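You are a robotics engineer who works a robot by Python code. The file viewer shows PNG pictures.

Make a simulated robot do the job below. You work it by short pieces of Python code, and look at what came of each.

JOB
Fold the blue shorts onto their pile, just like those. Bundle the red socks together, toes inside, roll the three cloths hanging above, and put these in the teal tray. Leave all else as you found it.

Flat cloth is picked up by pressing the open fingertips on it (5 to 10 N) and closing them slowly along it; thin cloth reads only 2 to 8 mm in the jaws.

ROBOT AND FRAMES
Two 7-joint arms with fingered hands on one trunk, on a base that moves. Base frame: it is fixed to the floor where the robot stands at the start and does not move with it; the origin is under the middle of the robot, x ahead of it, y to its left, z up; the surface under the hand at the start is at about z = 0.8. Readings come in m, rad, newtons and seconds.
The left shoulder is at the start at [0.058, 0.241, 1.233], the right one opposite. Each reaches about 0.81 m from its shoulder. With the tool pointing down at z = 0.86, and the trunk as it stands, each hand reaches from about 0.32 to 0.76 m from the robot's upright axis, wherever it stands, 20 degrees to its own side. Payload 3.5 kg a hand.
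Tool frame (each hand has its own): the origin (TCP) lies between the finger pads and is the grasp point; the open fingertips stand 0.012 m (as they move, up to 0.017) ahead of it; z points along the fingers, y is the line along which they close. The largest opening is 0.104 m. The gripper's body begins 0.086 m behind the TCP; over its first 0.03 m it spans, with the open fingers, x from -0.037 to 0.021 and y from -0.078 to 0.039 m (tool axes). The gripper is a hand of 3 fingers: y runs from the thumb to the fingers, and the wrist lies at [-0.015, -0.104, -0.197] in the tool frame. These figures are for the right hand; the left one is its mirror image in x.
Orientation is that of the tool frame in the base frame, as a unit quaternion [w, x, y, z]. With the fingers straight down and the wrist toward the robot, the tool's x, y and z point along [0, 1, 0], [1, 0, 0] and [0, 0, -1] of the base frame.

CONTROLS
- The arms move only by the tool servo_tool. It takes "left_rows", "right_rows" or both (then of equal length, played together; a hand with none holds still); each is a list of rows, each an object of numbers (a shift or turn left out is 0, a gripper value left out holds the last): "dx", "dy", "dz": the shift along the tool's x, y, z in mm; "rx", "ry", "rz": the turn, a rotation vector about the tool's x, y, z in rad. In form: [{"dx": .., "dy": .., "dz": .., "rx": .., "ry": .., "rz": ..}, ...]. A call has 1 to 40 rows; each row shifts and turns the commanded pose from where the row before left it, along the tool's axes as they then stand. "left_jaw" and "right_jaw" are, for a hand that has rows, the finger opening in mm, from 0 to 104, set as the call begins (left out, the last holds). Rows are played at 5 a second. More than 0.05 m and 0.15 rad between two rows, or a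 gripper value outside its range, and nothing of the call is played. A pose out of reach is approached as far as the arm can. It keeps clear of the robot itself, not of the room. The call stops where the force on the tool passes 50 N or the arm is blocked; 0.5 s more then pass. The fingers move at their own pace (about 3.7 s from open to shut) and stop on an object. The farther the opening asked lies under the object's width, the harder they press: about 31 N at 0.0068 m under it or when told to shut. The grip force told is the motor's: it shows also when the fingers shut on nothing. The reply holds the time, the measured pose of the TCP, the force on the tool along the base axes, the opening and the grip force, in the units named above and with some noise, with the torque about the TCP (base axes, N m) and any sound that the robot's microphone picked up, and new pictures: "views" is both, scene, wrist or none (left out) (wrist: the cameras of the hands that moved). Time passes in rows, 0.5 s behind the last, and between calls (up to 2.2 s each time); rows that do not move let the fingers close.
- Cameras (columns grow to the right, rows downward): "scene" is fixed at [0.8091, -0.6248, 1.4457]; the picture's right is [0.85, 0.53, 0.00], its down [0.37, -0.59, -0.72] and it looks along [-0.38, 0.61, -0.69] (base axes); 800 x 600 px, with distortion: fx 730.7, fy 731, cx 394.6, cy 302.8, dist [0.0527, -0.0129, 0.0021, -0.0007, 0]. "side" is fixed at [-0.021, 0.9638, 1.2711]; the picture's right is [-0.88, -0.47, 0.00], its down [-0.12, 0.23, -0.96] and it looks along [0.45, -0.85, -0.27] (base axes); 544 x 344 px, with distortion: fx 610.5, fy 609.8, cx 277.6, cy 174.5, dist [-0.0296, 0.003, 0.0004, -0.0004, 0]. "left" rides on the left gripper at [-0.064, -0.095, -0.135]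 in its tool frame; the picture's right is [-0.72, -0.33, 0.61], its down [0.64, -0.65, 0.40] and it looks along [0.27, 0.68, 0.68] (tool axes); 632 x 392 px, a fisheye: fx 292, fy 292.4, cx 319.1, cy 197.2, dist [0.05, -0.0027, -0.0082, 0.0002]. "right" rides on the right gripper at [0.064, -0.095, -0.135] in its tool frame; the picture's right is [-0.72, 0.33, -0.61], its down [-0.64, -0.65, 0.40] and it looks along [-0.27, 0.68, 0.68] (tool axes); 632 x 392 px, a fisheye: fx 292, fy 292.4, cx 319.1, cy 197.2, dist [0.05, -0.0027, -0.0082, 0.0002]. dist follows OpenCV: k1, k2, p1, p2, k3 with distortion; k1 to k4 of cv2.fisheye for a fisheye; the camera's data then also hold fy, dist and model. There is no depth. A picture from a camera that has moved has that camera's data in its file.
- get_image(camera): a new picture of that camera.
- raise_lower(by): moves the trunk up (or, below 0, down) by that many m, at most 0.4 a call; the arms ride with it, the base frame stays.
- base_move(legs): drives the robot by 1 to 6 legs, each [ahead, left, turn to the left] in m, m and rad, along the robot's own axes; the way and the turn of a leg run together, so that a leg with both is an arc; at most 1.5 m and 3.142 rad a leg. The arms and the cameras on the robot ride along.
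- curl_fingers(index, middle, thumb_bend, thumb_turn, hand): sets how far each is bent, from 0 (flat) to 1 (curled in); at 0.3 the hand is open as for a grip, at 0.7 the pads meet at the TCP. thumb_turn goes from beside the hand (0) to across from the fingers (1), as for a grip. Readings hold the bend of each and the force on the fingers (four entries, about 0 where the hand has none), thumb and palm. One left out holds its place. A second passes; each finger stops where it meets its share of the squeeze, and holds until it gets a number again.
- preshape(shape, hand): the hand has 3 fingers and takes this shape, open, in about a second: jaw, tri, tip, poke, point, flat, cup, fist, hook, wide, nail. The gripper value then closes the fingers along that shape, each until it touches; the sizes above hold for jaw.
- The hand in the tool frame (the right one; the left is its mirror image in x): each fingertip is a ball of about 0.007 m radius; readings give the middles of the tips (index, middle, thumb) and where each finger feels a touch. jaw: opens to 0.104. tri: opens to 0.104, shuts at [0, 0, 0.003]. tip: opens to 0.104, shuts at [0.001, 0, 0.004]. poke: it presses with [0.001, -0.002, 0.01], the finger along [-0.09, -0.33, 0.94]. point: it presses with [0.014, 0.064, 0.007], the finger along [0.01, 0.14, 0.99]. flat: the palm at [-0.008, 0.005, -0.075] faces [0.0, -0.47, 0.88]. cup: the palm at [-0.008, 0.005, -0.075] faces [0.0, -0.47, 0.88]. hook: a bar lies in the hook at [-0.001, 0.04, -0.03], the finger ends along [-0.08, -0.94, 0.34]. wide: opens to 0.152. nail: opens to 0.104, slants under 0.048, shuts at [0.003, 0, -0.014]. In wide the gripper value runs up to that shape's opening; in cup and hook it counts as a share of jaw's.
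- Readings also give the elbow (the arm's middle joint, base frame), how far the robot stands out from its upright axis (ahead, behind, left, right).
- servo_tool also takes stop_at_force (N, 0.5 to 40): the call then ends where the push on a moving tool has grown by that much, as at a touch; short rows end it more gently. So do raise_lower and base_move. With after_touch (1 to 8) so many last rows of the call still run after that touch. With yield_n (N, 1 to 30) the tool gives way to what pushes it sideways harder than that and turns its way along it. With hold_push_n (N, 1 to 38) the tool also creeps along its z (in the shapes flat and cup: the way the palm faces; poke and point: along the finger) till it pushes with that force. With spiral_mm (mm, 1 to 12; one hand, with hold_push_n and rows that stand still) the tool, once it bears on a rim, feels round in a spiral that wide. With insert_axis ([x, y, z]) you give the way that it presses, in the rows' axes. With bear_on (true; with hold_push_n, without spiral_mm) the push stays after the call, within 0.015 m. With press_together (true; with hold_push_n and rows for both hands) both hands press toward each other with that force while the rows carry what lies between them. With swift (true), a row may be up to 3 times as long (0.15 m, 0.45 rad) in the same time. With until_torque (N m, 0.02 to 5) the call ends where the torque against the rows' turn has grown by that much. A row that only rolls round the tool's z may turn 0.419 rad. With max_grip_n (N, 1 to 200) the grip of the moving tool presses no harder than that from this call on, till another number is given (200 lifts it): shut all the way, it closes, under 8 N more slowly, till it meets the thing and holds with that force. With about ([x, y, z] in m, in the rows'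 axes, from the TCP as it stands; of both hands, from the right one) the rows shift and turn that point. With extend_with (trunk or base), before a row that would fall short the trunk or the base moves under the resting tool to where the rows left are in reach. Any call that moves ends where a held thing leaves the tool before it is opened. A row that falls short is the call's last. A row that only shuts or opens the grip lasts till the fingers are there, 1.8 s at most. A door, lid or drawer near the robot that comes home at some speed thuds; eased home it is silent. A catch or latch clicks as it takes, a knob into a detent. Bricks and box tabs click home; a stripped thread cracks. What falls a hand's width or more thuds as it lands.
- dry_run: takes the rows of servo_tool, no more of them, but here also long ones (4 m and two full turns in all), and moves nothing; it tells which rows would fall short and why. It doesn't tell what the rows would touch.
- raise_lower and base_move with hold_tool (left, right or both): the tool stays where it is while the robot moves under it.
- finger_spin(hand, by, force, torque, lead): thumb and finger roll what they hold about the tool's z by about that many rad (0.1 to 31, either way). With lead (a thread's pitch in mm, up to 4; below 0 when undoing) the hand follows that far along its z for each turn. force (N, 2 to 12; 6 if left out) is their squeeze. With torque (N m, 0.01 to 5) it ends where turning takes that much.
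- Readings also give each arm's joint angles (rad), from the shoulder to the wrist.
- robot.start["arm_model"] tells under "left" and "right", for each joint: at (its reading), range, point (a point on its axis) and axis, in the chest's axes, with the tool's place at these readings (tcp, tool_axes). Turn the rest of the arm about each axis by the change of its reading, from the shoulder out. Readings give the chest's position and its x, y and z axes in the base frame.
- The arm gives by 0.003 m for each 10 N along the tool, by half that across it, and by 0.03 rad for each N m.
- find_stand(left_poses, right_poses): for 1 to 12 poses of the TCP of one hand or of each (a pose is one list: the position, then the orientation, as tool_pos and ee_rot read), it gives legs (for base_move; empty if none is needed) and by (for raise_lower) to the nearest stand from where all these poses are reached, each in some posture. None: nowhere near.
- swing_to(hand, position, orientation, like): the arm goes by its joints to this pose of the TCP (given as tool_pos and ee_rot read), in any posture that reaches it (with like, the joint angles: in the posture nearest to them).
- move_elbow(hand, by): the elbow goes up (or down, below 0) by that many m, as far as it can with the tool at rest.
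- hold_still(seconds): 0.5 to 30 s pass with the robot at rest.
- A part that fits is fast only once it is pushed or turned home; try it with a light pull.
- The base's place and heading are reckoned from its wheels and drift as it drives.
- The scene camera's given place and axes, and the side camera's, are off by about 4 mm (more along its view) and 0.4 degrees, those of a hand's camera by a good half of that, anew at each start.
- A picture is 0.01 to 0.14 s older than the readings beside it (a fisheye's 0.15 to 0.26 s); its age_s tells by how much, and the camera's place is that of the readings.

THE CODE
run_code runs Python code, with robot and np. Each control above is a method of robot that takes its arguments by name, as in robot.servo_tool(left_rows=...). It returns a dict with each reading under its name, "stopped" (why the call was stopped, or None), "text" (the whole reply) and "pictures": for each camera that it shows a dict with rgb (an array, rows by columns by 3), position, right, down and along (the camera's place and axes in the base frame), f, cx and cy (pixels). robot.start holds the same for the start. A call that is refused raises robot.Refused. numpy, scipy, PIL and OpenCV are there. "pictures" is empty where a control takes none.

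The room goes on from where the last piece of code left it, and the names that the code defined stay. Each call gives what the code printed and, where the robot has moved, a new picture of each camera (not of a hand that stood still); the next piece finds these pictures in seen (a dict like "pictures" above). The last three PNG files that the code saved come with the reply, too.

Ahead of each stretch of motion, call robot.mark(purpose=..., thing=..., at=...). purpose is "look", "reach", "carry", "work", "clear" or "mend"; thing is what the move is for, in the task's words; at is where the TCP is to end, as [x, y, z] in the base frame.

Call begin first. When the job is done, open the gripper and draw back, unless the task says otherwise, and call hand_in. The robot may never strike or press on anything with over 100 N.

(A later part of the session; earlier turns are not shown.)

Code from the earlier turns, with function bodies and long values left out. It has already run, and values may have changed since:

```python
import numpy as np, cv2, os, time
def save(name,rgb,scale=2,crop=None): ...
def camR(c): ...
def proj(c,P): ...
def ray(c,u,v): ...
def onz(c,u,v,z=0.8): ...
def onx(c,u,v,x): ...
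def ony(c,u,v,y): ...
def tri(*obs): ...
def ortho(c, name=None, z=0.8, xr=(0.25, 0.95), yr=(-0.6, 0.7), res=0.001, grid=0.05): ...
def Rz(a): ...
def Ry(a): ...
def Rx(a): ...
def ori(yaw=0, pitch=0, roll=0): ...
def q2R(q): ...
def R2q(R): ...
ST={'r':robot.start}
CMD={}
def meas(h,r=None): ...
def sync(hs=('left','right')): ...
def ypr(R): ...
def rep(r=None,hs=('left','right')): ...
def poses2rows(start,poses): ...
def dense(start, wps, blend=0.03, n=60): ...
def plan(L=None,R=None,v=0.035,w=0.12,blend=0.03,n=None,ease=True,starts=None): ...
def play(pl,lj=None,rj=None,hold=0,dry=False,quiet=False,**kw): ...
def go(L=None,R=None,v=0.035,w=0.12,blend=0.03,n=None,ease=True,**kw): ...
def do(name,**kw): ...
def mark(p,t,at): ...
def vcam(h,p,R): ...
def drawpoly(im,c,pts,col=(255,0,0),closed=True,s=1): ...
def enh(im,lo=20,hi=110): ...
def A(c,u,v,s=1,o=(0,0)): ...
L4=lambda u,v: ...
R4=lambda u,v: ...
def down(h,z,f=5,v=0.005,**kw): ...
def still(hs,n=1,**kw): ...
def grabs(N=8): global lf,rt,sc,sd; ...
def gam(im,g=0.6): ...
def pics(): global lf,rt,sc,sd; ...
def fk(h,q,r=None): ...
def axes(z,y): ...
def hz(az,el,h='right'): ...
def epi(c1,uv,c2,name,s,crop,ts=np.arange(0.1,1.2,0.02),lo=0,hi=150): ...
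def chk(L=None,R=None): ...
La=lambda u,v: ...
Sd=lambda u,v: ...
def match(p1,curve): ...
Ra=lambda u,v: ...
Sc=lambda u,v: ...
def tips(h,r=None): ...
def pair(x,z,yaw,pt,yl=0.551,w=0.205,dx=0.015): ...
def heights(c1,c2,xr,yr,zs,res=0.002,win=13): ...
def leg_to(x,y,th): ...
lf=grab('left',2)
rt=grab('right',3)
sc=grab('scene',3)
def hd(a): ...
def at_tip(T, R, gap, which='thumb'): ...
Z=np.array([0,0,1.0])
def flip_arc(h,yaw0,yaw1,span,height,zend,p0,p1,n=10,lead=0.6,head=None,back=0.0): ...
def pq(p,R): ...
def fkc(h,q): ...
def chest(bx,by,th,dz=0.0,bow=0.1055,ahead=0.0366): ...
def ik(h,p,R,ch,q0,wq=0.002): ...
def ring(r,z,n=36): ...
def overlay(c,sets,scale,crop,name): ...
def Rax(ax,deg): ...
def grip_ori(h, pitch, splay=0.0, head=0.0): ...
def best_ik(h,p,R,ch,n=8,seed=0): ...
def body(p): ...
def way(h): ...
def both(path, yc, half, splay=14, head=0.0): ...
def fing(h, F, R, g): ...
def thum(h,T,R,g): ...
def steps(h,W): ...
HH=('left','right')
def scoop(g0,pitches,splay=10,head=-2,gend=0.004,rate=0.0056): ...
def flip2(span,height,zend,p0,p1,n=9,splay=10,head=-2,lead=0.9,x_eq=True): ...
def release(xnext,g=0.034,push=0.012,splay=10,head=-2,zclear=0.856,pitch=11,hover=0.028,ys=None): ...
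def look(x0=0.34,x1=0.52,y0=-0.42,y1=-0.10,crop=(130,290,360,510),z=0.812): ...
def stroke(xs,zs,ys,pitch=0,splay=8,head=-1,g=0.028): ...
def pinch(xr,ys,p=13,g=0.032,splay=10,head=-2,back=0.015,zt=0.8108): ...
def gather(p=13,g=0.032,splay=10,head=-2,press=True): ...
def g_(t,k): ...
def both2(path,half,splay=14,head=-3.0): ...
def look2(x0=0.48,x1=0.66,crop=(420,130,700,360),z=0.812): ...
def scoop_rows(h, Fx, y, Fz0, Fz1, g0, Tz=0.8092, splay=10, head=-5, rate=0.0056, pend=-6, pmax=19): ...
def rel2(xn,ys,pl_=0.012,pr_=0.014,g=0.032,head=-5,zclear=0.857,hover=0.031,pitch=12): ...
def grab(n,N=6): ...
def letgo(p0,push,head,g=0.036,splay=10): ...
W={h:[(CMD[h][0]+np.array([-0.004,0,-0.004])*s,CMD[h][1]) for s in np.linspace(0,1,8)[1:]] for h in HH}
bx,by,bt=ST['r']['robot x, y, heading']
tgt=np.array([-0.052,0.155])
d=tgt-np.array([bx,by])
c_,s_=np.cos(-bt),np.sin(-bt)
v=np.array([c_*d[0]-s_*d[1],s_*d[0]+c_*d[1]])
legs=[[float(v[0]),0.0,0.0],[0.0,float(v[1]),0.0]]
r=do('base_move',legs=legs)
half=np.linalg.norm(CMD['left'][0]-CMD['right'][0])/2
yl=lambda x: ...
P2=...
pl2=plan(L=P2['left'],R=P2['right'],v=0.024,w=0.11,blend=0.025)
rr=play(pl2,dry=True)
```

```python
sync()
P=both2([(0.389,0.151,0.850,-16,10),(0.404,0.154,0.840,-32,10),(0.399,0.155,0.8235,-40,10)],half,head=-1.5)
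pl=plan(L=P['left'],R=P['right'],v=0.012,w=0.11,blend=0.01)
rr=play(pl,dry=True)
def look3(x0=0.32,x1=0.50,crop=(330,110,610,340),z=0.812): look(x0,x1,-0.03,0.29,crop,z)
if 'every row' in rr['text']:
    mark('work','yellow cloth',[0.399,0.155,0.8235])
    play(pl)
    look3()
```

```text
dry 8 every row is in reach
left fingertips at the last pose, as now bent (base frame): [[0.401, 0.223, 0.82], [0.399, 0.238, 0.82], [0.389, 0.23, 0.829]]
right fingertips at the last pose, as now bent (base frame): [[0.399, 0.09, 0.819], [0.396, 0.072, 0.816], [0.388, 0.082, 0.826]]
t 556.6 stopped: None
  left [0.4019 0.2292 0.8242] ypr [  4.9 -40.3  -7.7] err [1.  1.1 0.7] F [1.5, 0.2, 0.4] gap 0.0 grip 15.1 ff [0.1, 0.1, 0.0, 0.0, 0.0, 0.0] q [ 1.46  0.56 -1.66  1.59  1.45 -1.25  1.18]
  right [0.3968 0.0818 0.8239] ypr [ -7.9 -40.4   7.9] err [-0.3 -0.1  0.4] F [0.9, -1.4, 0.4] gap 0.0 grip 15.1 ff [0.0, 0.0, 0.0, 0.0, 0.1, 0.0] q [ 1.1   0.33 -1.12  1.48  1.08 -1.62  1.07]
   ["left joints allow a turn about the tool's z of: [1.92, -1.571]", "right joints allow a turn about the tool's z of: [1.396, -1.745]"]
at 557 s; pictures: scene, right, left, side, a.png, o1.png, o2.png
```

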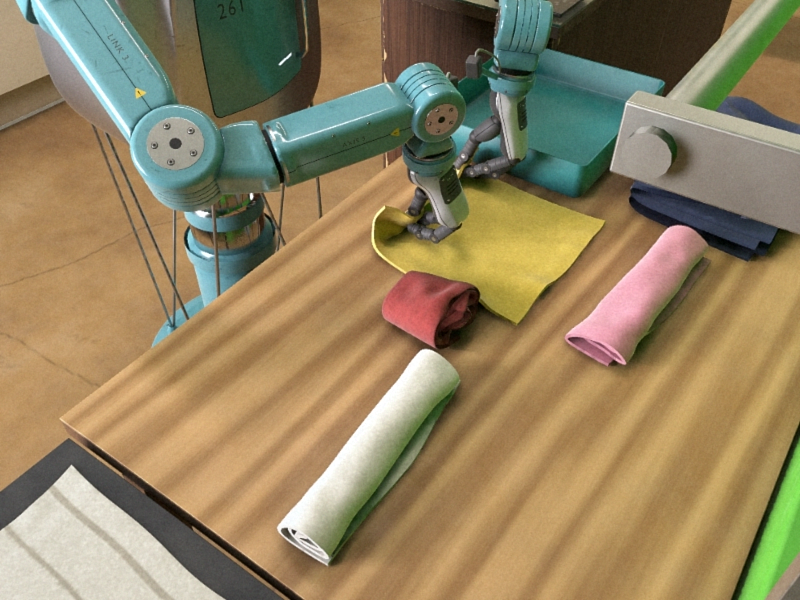

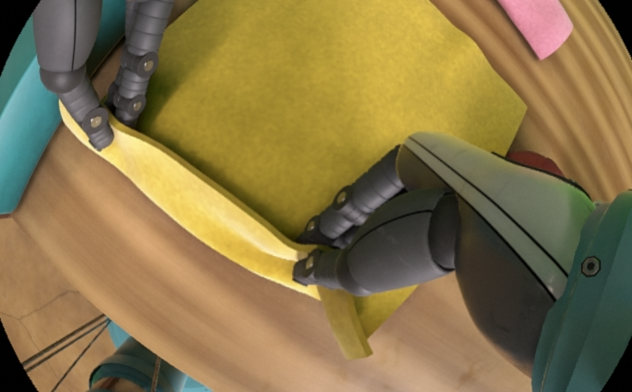

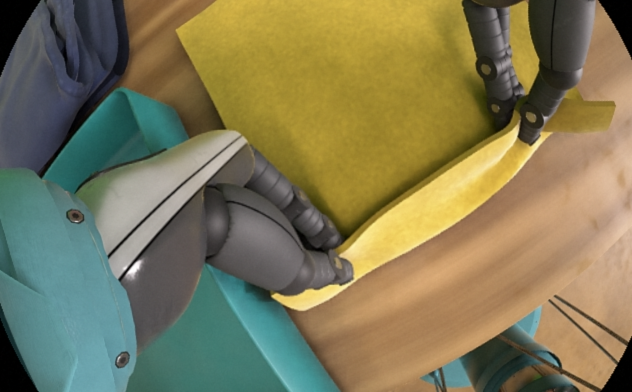

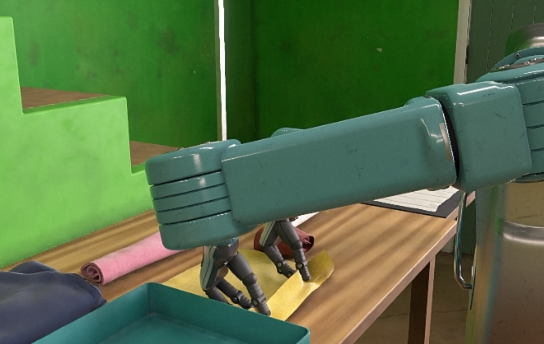

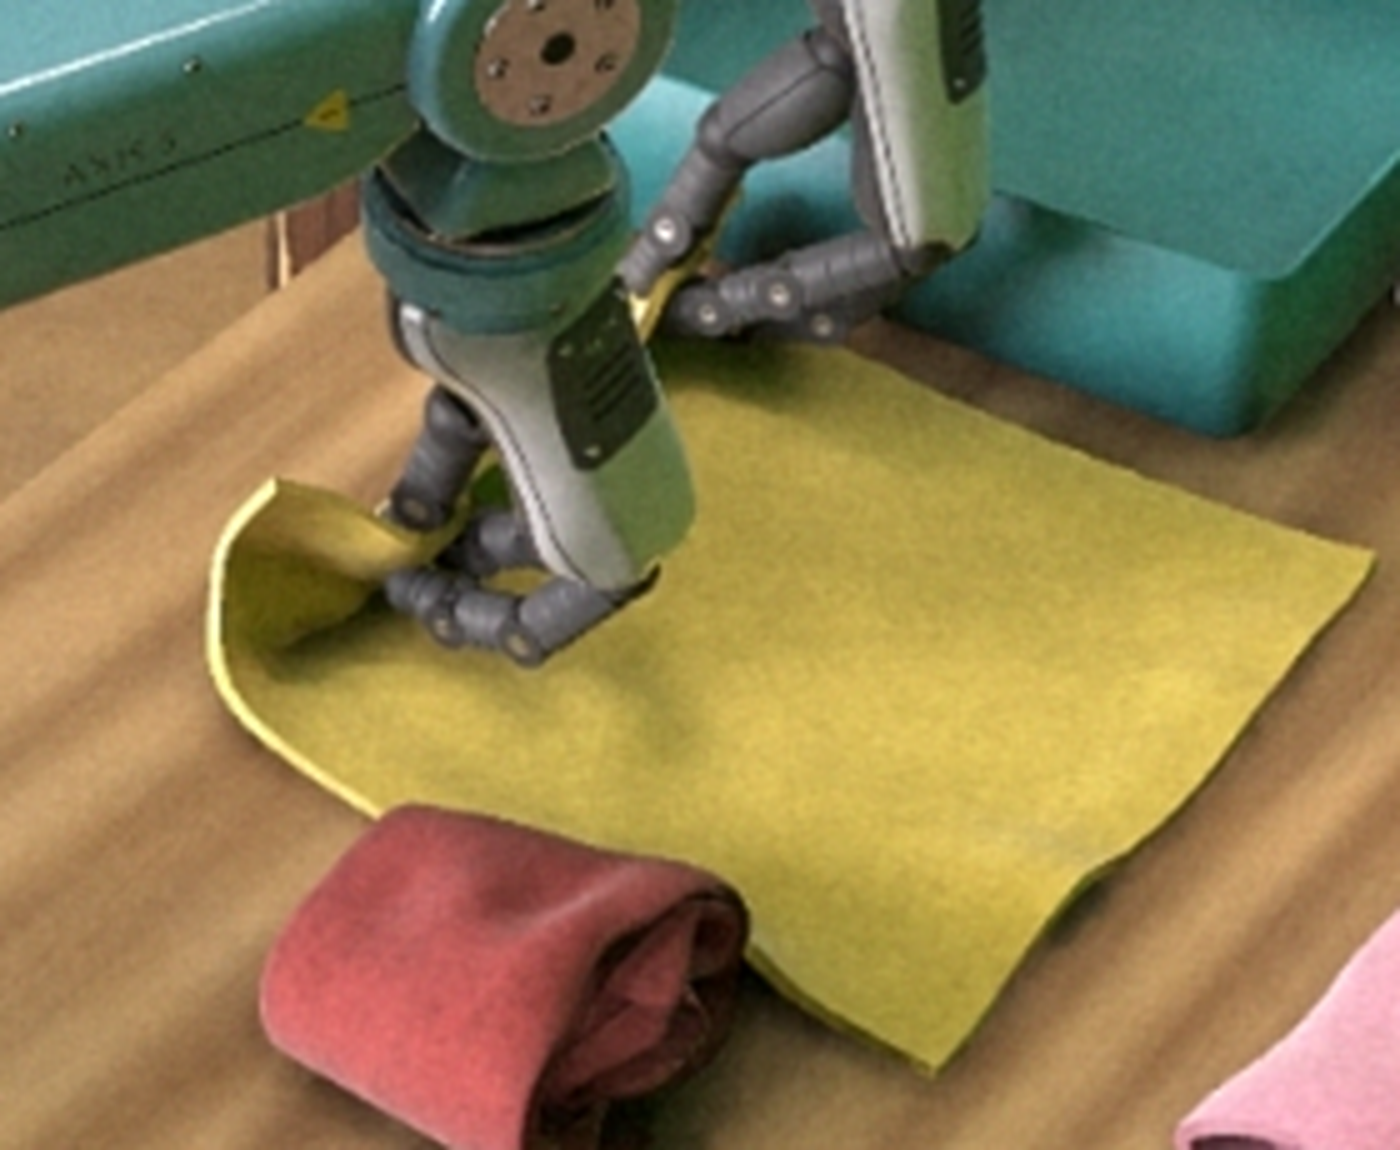

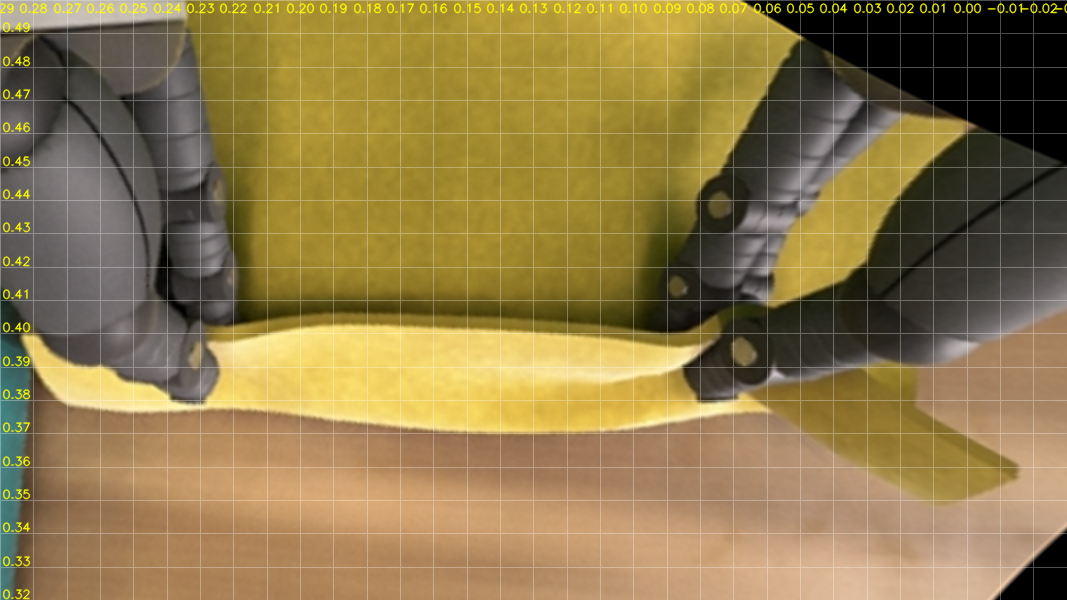

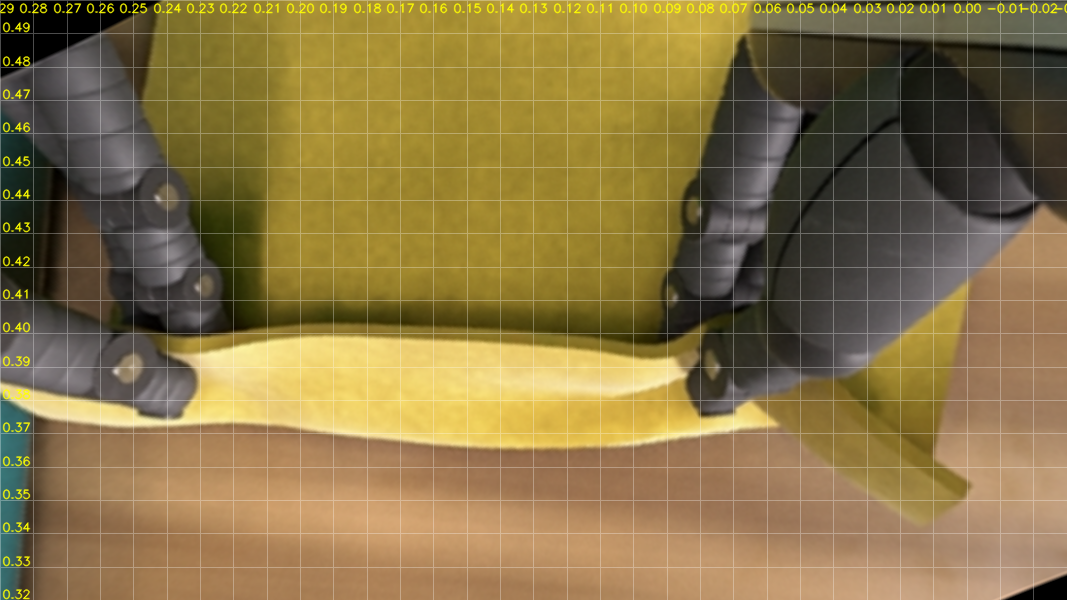

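```python
sync()
L=[(CMD['left'][0]+np.array([0.013,0,0.0005]),grip_ori('left',-40,10,-1.5))]
Rr=[(CMD['right'][0]+np.array([0.019,0.001,0.001]),grip_ori('right',-41,10,16))]
pl=plan(L=L,R=Rr,v=0.008,w=0.08)
rr=play(pl,dry=True)
if 'every row' in rr['text']:
    play(pl)
    look3()
```

```text
dry 5 every row is in reach
left fingertips at the last pose, as now bent (base frame): [[0.414, 0.224, 0.821], [0.412, 0.239, 0.82], [0.402, 0.23, 0.83]]
right fingertips at the last pose, as now bent (base frame): [[0.415, 0.09, 0.82], [0.418, 0.073, 0.817], [0.408, 0.08, 0.827]]
t 557.9 stopped: None
  left [0.4144 0.2291 0.8243] ypr [  4.9 -40.3  -7.7] err [-0.5 -0.1 -0.4] F [-0.2, 0.5, 0.2] gap 0.0 grip 14.5 ff [0.0, 0.0, 0.0, 0.1, 0.0, 0.0] q [ 1.46  0.53 -1.65  1.53  1.46 -1.25  1.13]
  right [0.4161 0.0829 0.8246] ypr [  9.6 -41.5   7.4] err [ 0.3  0.1 -0.3] F [-0.1, -0.9, 0.4] gap 0.0 grip 15.0 ff [0.0, 0.1, 0.0, 0.1, 0.0, 0.0] q [ 1.19  0.21 -1.16  1.24  1.13 -1.62  0.69]
   ["left joints allow a turn about the tool's z of: [1.745, -1.396]", "right joints allow a turn about the tool's z of: [1.222, -1.222]"]
at 558 s; pictures: scene, right, left, side, a.png, o1.png, o2.png
```

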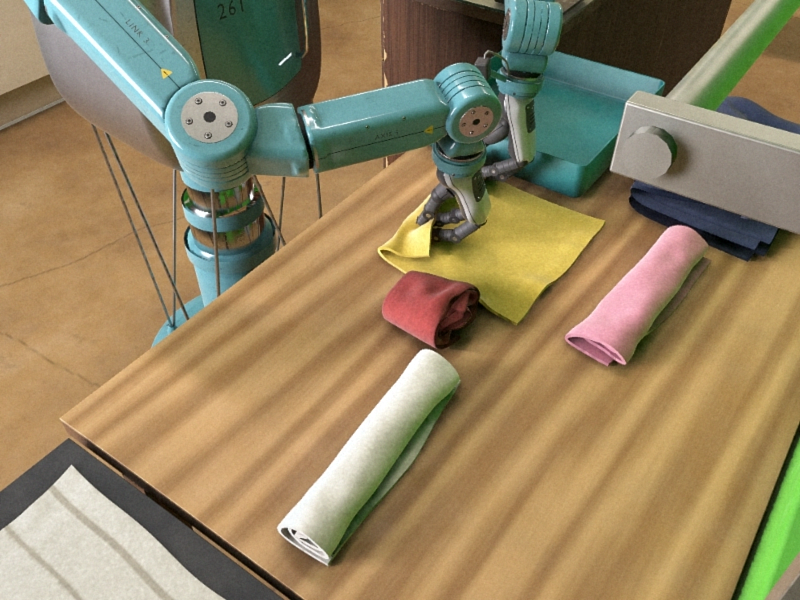

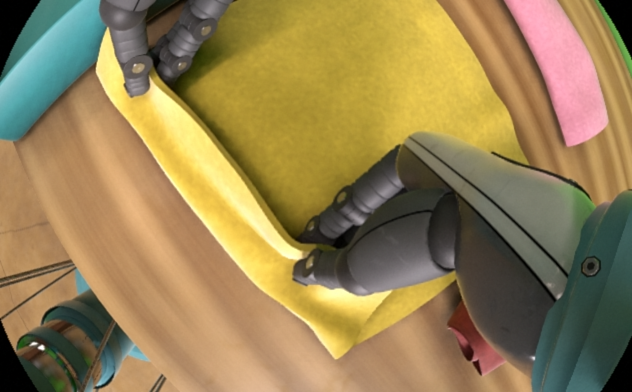

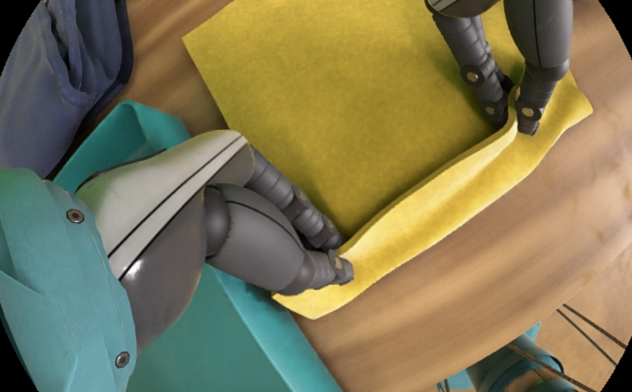

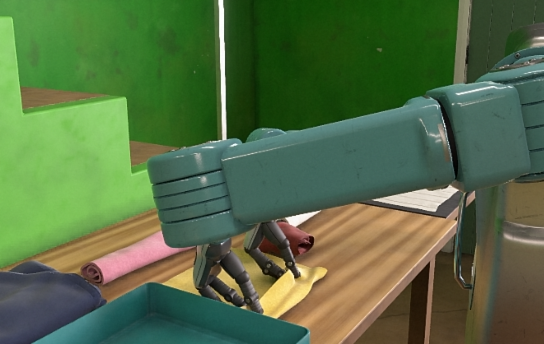

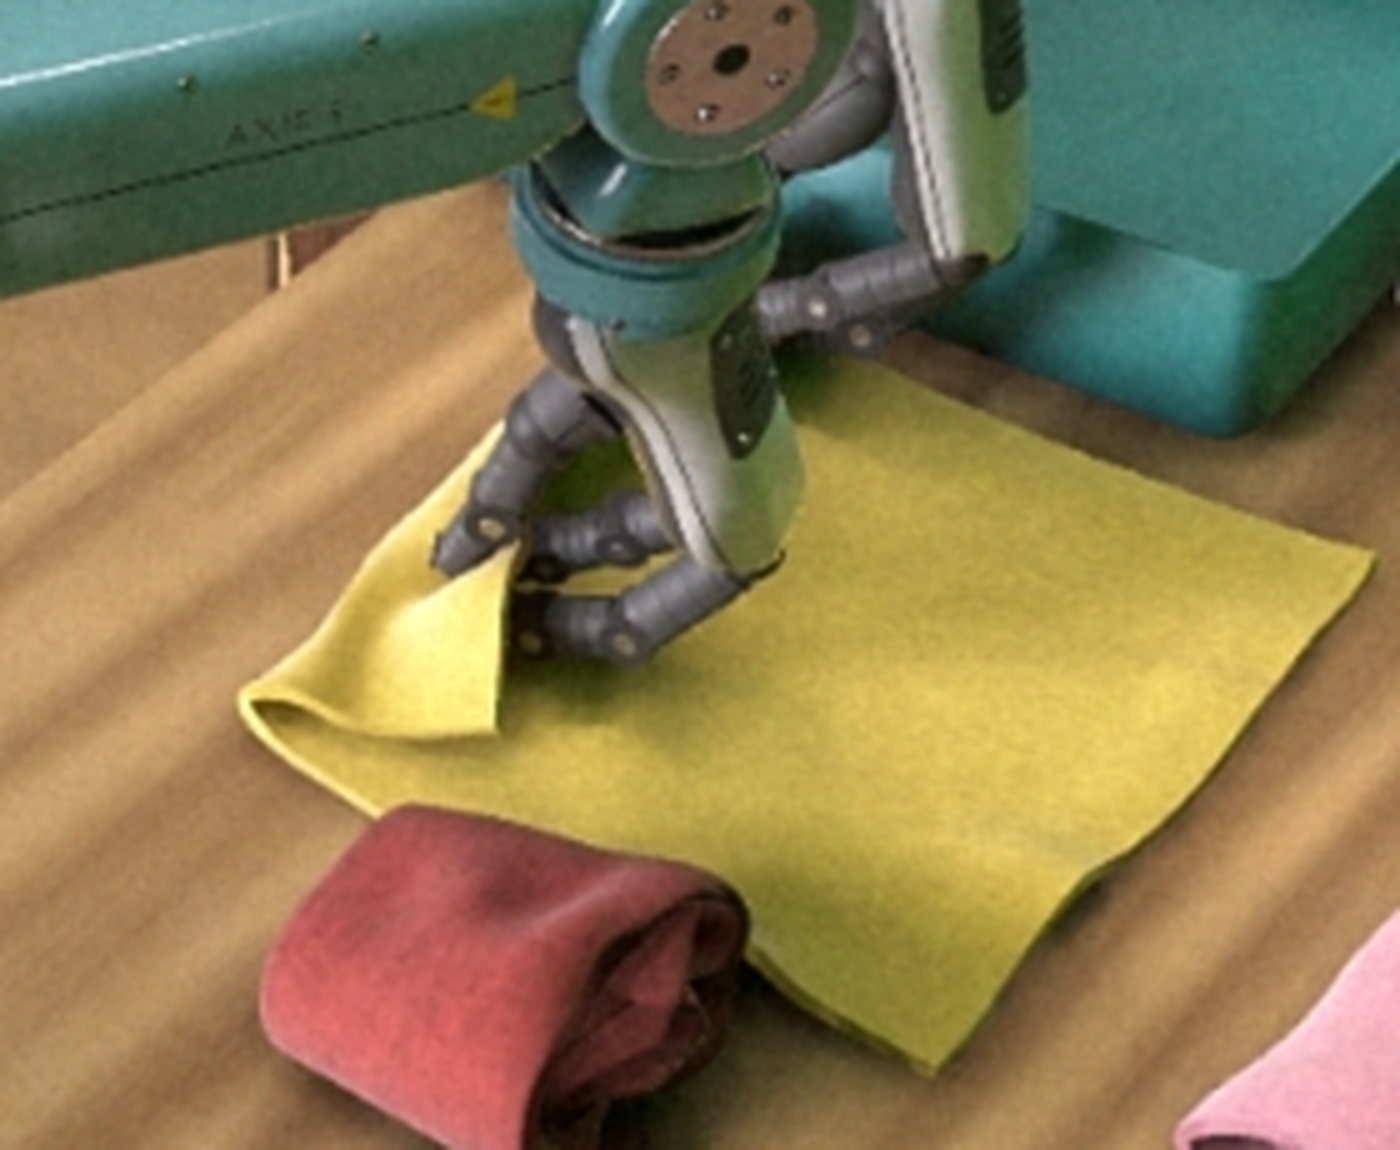

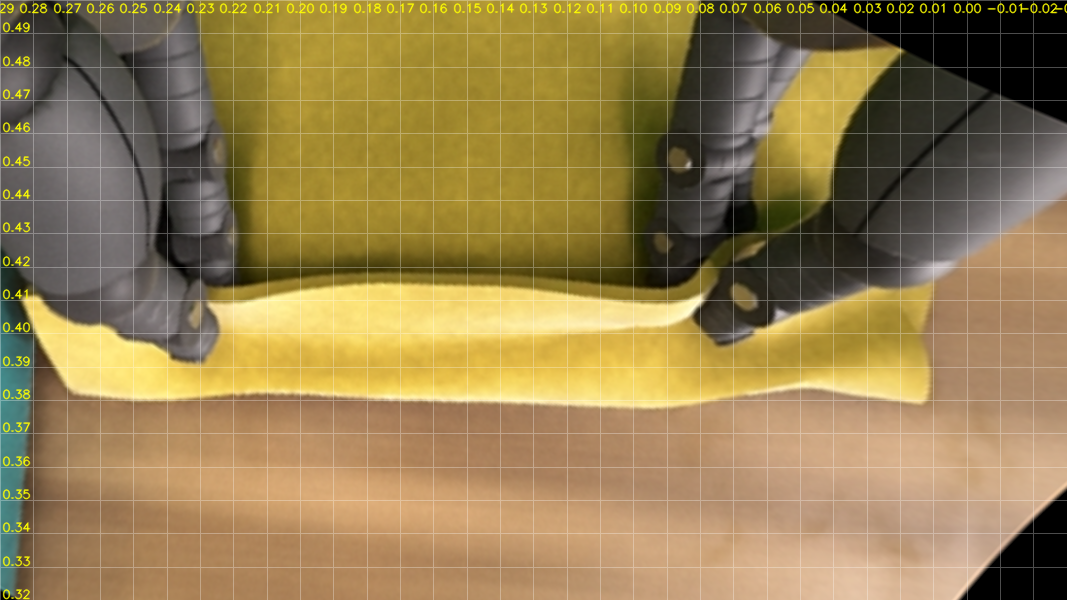

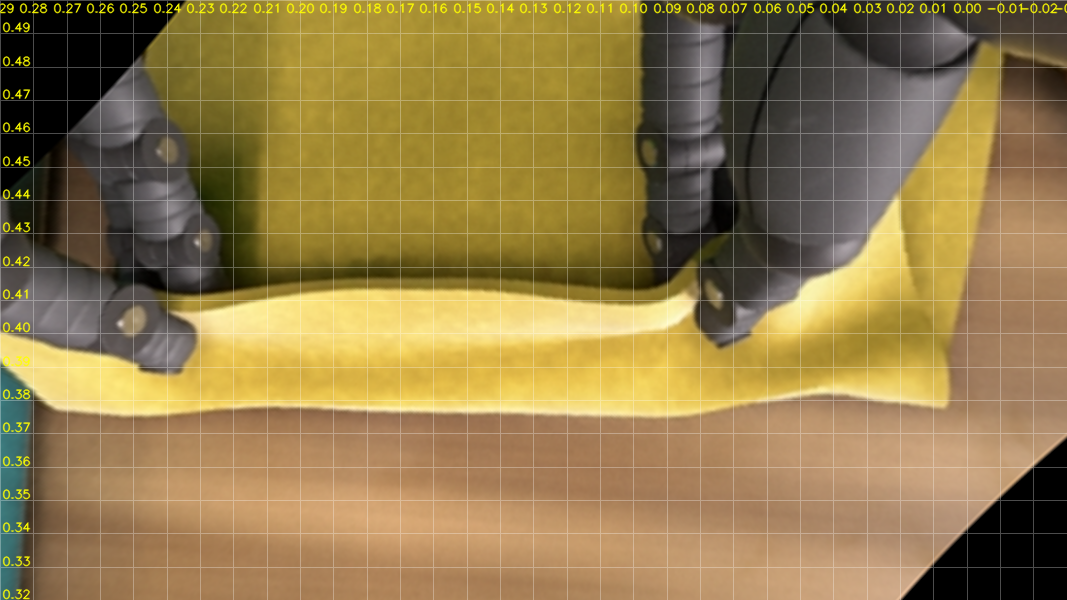

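```python
sync()
def release_h(h,xn,y,push,head0,head1,g=0.034,zclear=0.854,hover=0.028,pitch=11,splay=10):
    T0=tips(h)[2]; w=[]; u_=hd(head1)
    spec=[(0.15,0.000,0.001,-36),(0.3,0.000,0.003,-30),(0.5,-0.001,0.007,-24),(0.7,-0.001,0.012,-18),(0.85,-0.001,0.017,-13),(1.0,0.000,0.022,-9),(1.0,0.007,0.027,-5)]
    hs=np.interp(np.arange(13),[0,3,12],[head0,head0,head1])
    for k,(s,dz,gg,pt) in enumerate(spec):
        w.append(thum(h,T0+u_*s*push+Z*dz,grip_ori(h,pt,splay,hs[k]),min(gg,g)))
    T1=T0+u_*push+Z*0.007; T2=np.array([xn,y,0.8095+hover])
    for k,(s,zz,pt) in enumerate(((0.03,zclear-0.004,-1),(0.2,zclear+0.002,2),(0.48,zclear+0.003,5),(0.76,zclear-0.002,8),(0.94,(zclear+T2[2])/2-0.002,10),(1.0,T2[2],11))):
        T=T1*(1-s)+T2*s; T[2]=zz
        w.append(thum(h,T,grip_ori(h,pt*pitch/11,splay,hs[7+k]),g))
    return w
W={'left':release_h('left',0.363,0.209,0.002,-1.5,-3),'right':release_h('right',0.360,0.067,-0.003,16,-3)}
print([np.round(np.max(steps(h,W[h]),axis=0),3) for h in HH])
rr=play(W,dry=True)
if 'every row' in rr['text']:
    play(W,lj=34,rj=34)
    look3()
```

```text
[array([15.2  ,  0.105]), array([17.9  ,  0.105])]
dry 13 every row is in reach
left fingertips at the last pose, as now bent (base frame): [[0.389, 0.203, 0.843], [0.389, 0.218, 0.841], [0.375, 0.209, 0.839]]
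right fingertips at the last pose, as now bent (base frame): [[0.388, 0.073, 0.843], [0.388, 0.055, 0.84], [0.377, 0.066, 0.84]]
t 560.9 stopped: None
  left [0.3866 0.2085 0.8457] ypr [-5.  11.2 -9.6] err [-0.4  0.2  0.5] F [-0.1, 0.1, 0.1] gap 0.0344 grip 0.1 ff [0.1, 0.1, 0.0, 0.1, 0.0, 0.0] q [ 1.34  0.65 -1.83  2.27  0.15 -1.43  1.89]
  right [0.384  0.0654 0.8455] ypr [-1.2 10.9  9.8] err [0.1 0.2 0.3] F [-0.2, 0.1, 0.6] gap 0.0355 grip 0.1 ff [0.0, 0.1, 0.0, 0.0, 0.0, 0.0] q [ 0.81  0.58 -1.27  2.23  0.02 -1.49  1.43]
   ["left joints allow a turn about the tool's z of: [6.283, -1.396]", "right joints allow a turn about the tool's z of: [0.698, -1.396]"]
at 561 s; pictures: scene, right, left, side, a.png, o1.png, o2.png
```

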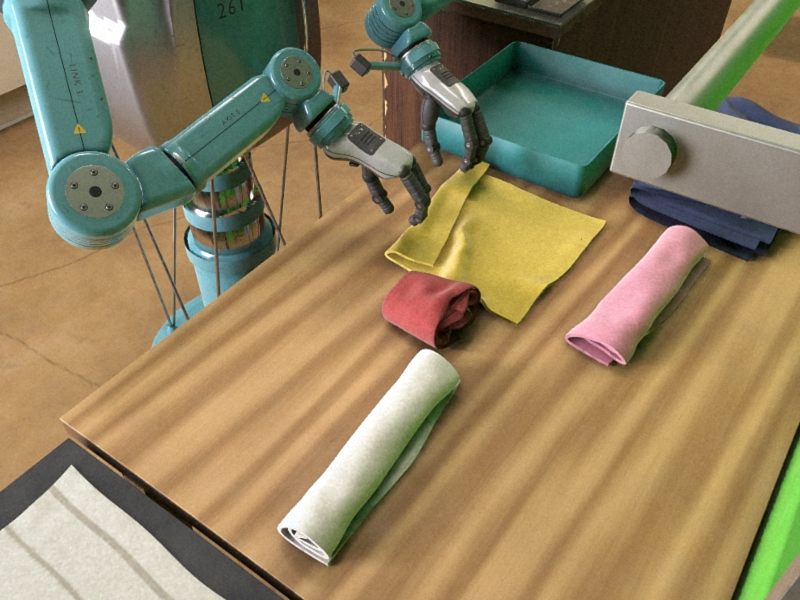

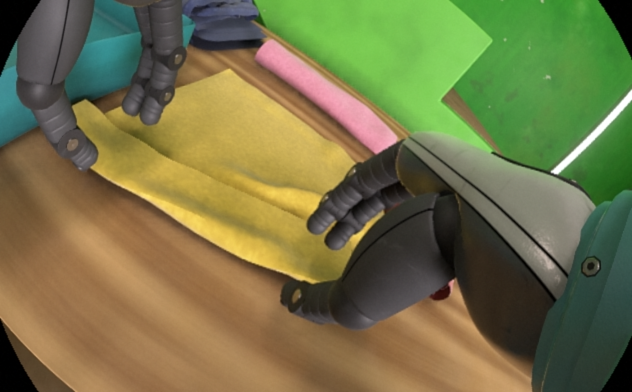

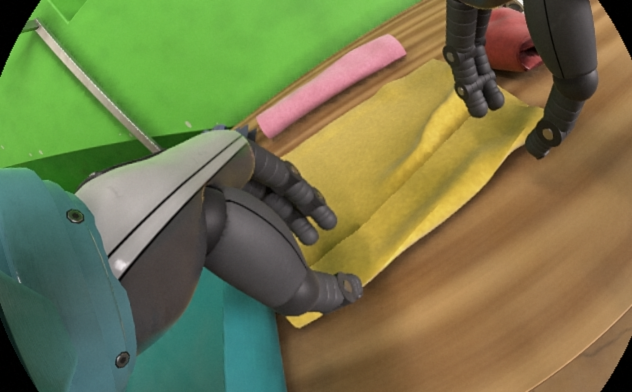

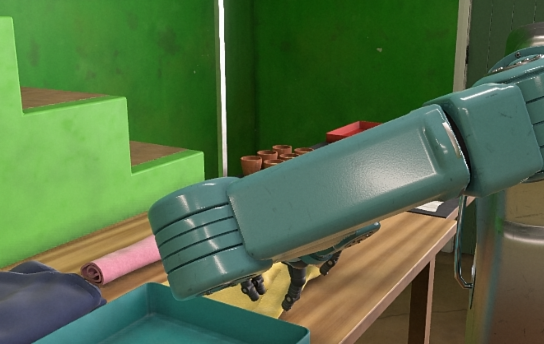

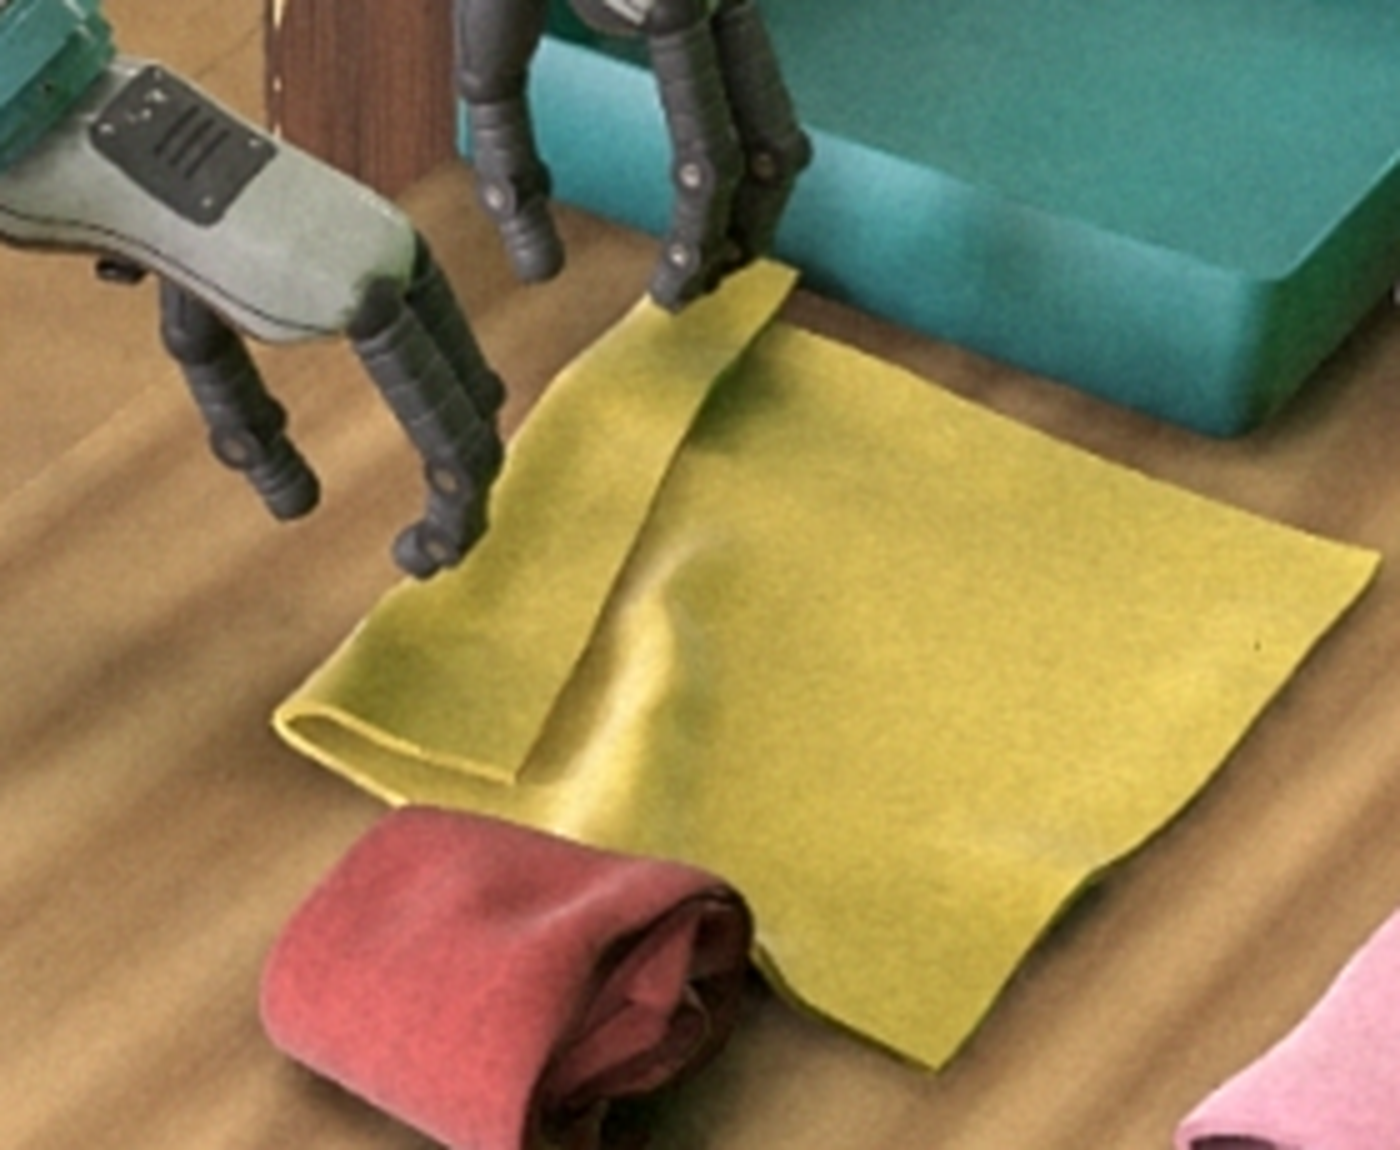

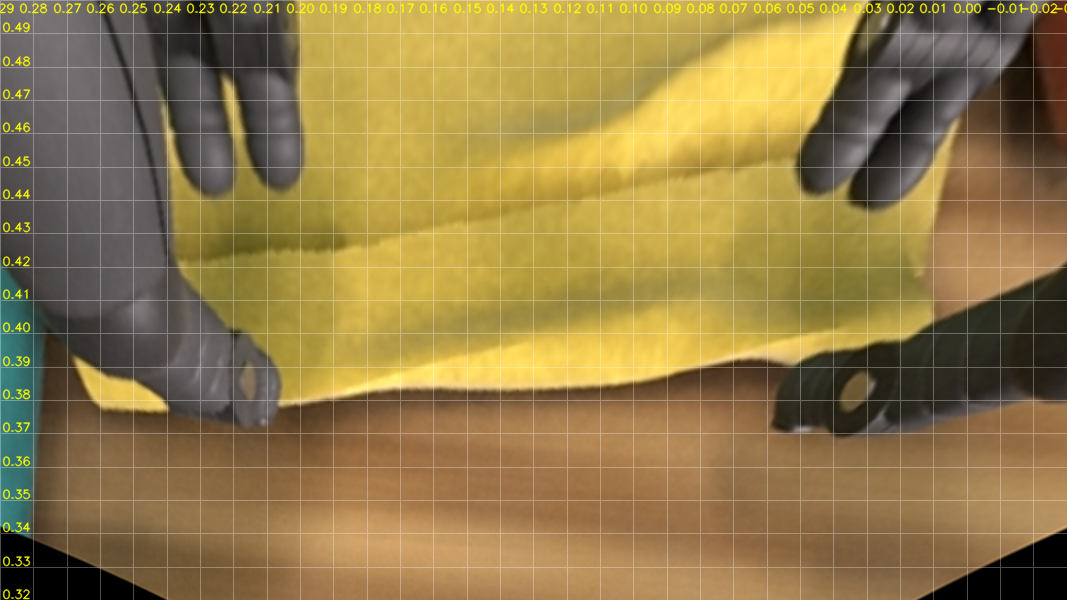

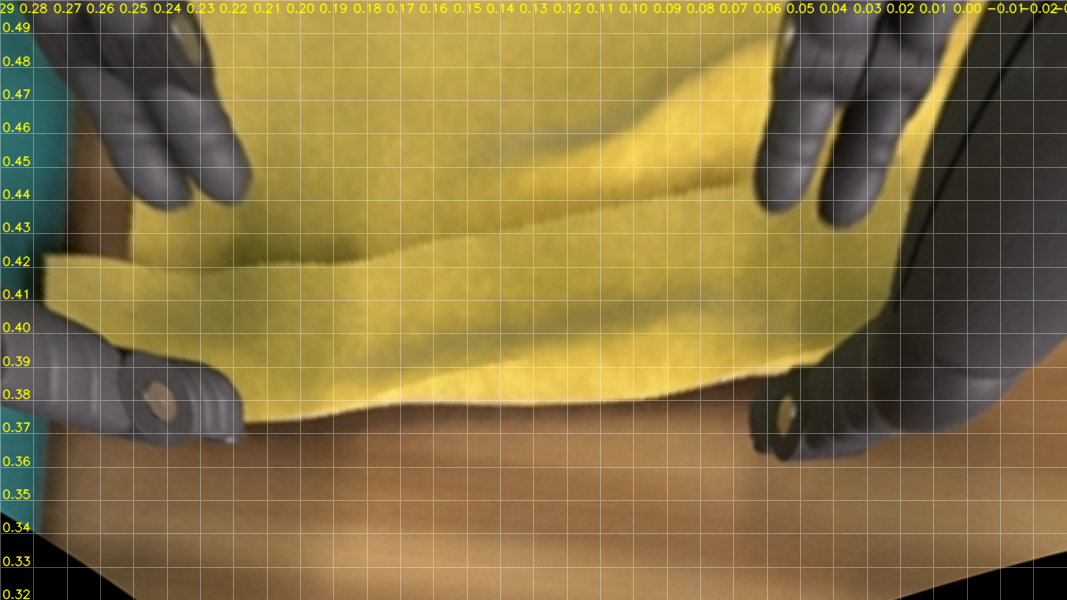

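```python
def takefold2(Fx,ys,Fz,gs,head=-3,Tz=0.8090,thing='yellow cloth',span=0.05):
    sync(); S={};wp={}
    for h in HH:
        S[h]=scoop_rows(h,Fx[h],ys[h]+np.tan(np.radians(head))*0.045,Fz+0.0007,Fz-0.0003,gs[h],Tz=Tz,head=head,pmax=22)
        p,R=S[h][0]
        wp[h]=[(p+Z*max(0.01,min(0.024,CMD[h][0][2]-p[2]-0.006)),R),(p,R)]
    pl=plan(L=wp['left'],R=wp['right'],v=0.010,blend=0.008)
    rr=play({h:pl[h]+S[h][1:] for h in HH},dry=True)
    assert 'every row' in rr['text']
    mid=(S['left'][0][0]+S['right'][0][0])/2
    mark('reach',thing,mid)
    play(pl,lj=gs['left']*1000,rj=gs['right']*1000)
    for h in HH: print(h,tips(h).round(4).tolist())
    mark('work',thing,mid+hd(head)*(span+0.016)+Z*0.008)
    play({h:S[h][1:] for h in HH},lj=0,rj=0)
    ok=True
    for h in HH: 
        t=tips(h); d=np.linalg.norm(t[:2].mean(0)-t[2]); print(h,t.round(4).tolist(), round(d,4)); ok&=d>0.011
    return ok
ok=takefold2({'left':0.408,'right':0.431},{'left':0.209,'right':0.062},0.8162,{'left':0.034,'right':0.044},Tz=0.8088)
print(ok)
look3()
```

```text
dry 18 every row is in reach
left fingertips at the last pose, as now bent (base frame): [[0.423, 0.197, 0.817], [0.423, 0.214, 0.814], [0.374, 0.206, 0.822]]
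right fingertips at the last pose, as now bent (base frame): [[0.447, 0.067, 0.818], [0.445, 0.051, 0.815], [0.398, 0.064, 0.823]]
t 562.5 stopped: None
  left [0.384  0.2065 0.8171] ypr [-4.9 10.8 -9.9] err [0.5 0.3 0.4] F [0.2, 0.7, 3.0] gap 0.0344 grip 0.0 ff [0.0, 0.1, 0.1, 0.1, 2.8, 0.0] q [ 1.29  0.63 -1.88  2.21  0.08 -1.39  1.92]
  right [0.4018 0.0627 0.8168] ypr [-1.6  9.5  9.7] err [-0.  -0.2  0.1] F [-0.3, -0.5, 1.0] gap 0.0437 grip 0.1 ff [0.0, 0.1, 0.0, 0.0, 0.4, 0.0] q [ 0.8   0.57 -1.26  2.11  0.04 -1.38  1.42]
   ["left joints allow a turn about the tool's z of: [6.109, -1.396]", "right joints allow a turn about the tool's z of: [0.873, -1.222]"]
left [[0.4072, 0.1988, 0.8188], [0.4097, 0.2157, 0.8161], [0.3608, 0.2073, 0.8096]]
right [[0.431, 0.0675, 0.8186], [0.431, 0.0506, 0.816], [0.3724, 0.0657, 0.8088]]
t 565.3 stopped: None
  left [0.3995 0.2049 0.823 ] ypr [ -1.7  -6.1 -10.1] err [ 0.1 -0.4 -0.2] F [0.8, -1.2, 0.6] gap 0.0 grip 14.9 ff [0.0, 0.0, 0.0, 0.0, 0.1, 0.2] q [ 1.42  0.62 -1.78  2.07  0.59 -1.23  1.74]
  right [0.4221 0.0623 0.8234] ypr [-3.9 -5.9 10. ] err [-0.5  0.4  0.2] F [-0.1, 1.8, 0.3] gap 0.0 grip 15.5 ff [0.1, 0.0, 0.0, 0.1, 0.1, 0.0] q [ 0.94  0.52 -1.17  1.94  0.47 -1.42  1.28]
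   ["left joints allow a turn about the tool's z of: [1.047, -1.745]", "right joints allow a turn about the tool's z of: [2.094, -3.665]"]
left [[0.4024, 0.2023, 0.8198], [0.4008, 0.2152, 0.8169], [0.3869, 0.2047, 0.8203]] 0.0153
right [[0.4275, 0.0667, 0.8194], [0.4267, 0.0519, 0.8154], [0.41, 0.0625, 0.8199]] 0.0176
True
at 565 s; pictures: scene, right, left, side, a.png, o1.png, o2.png
```

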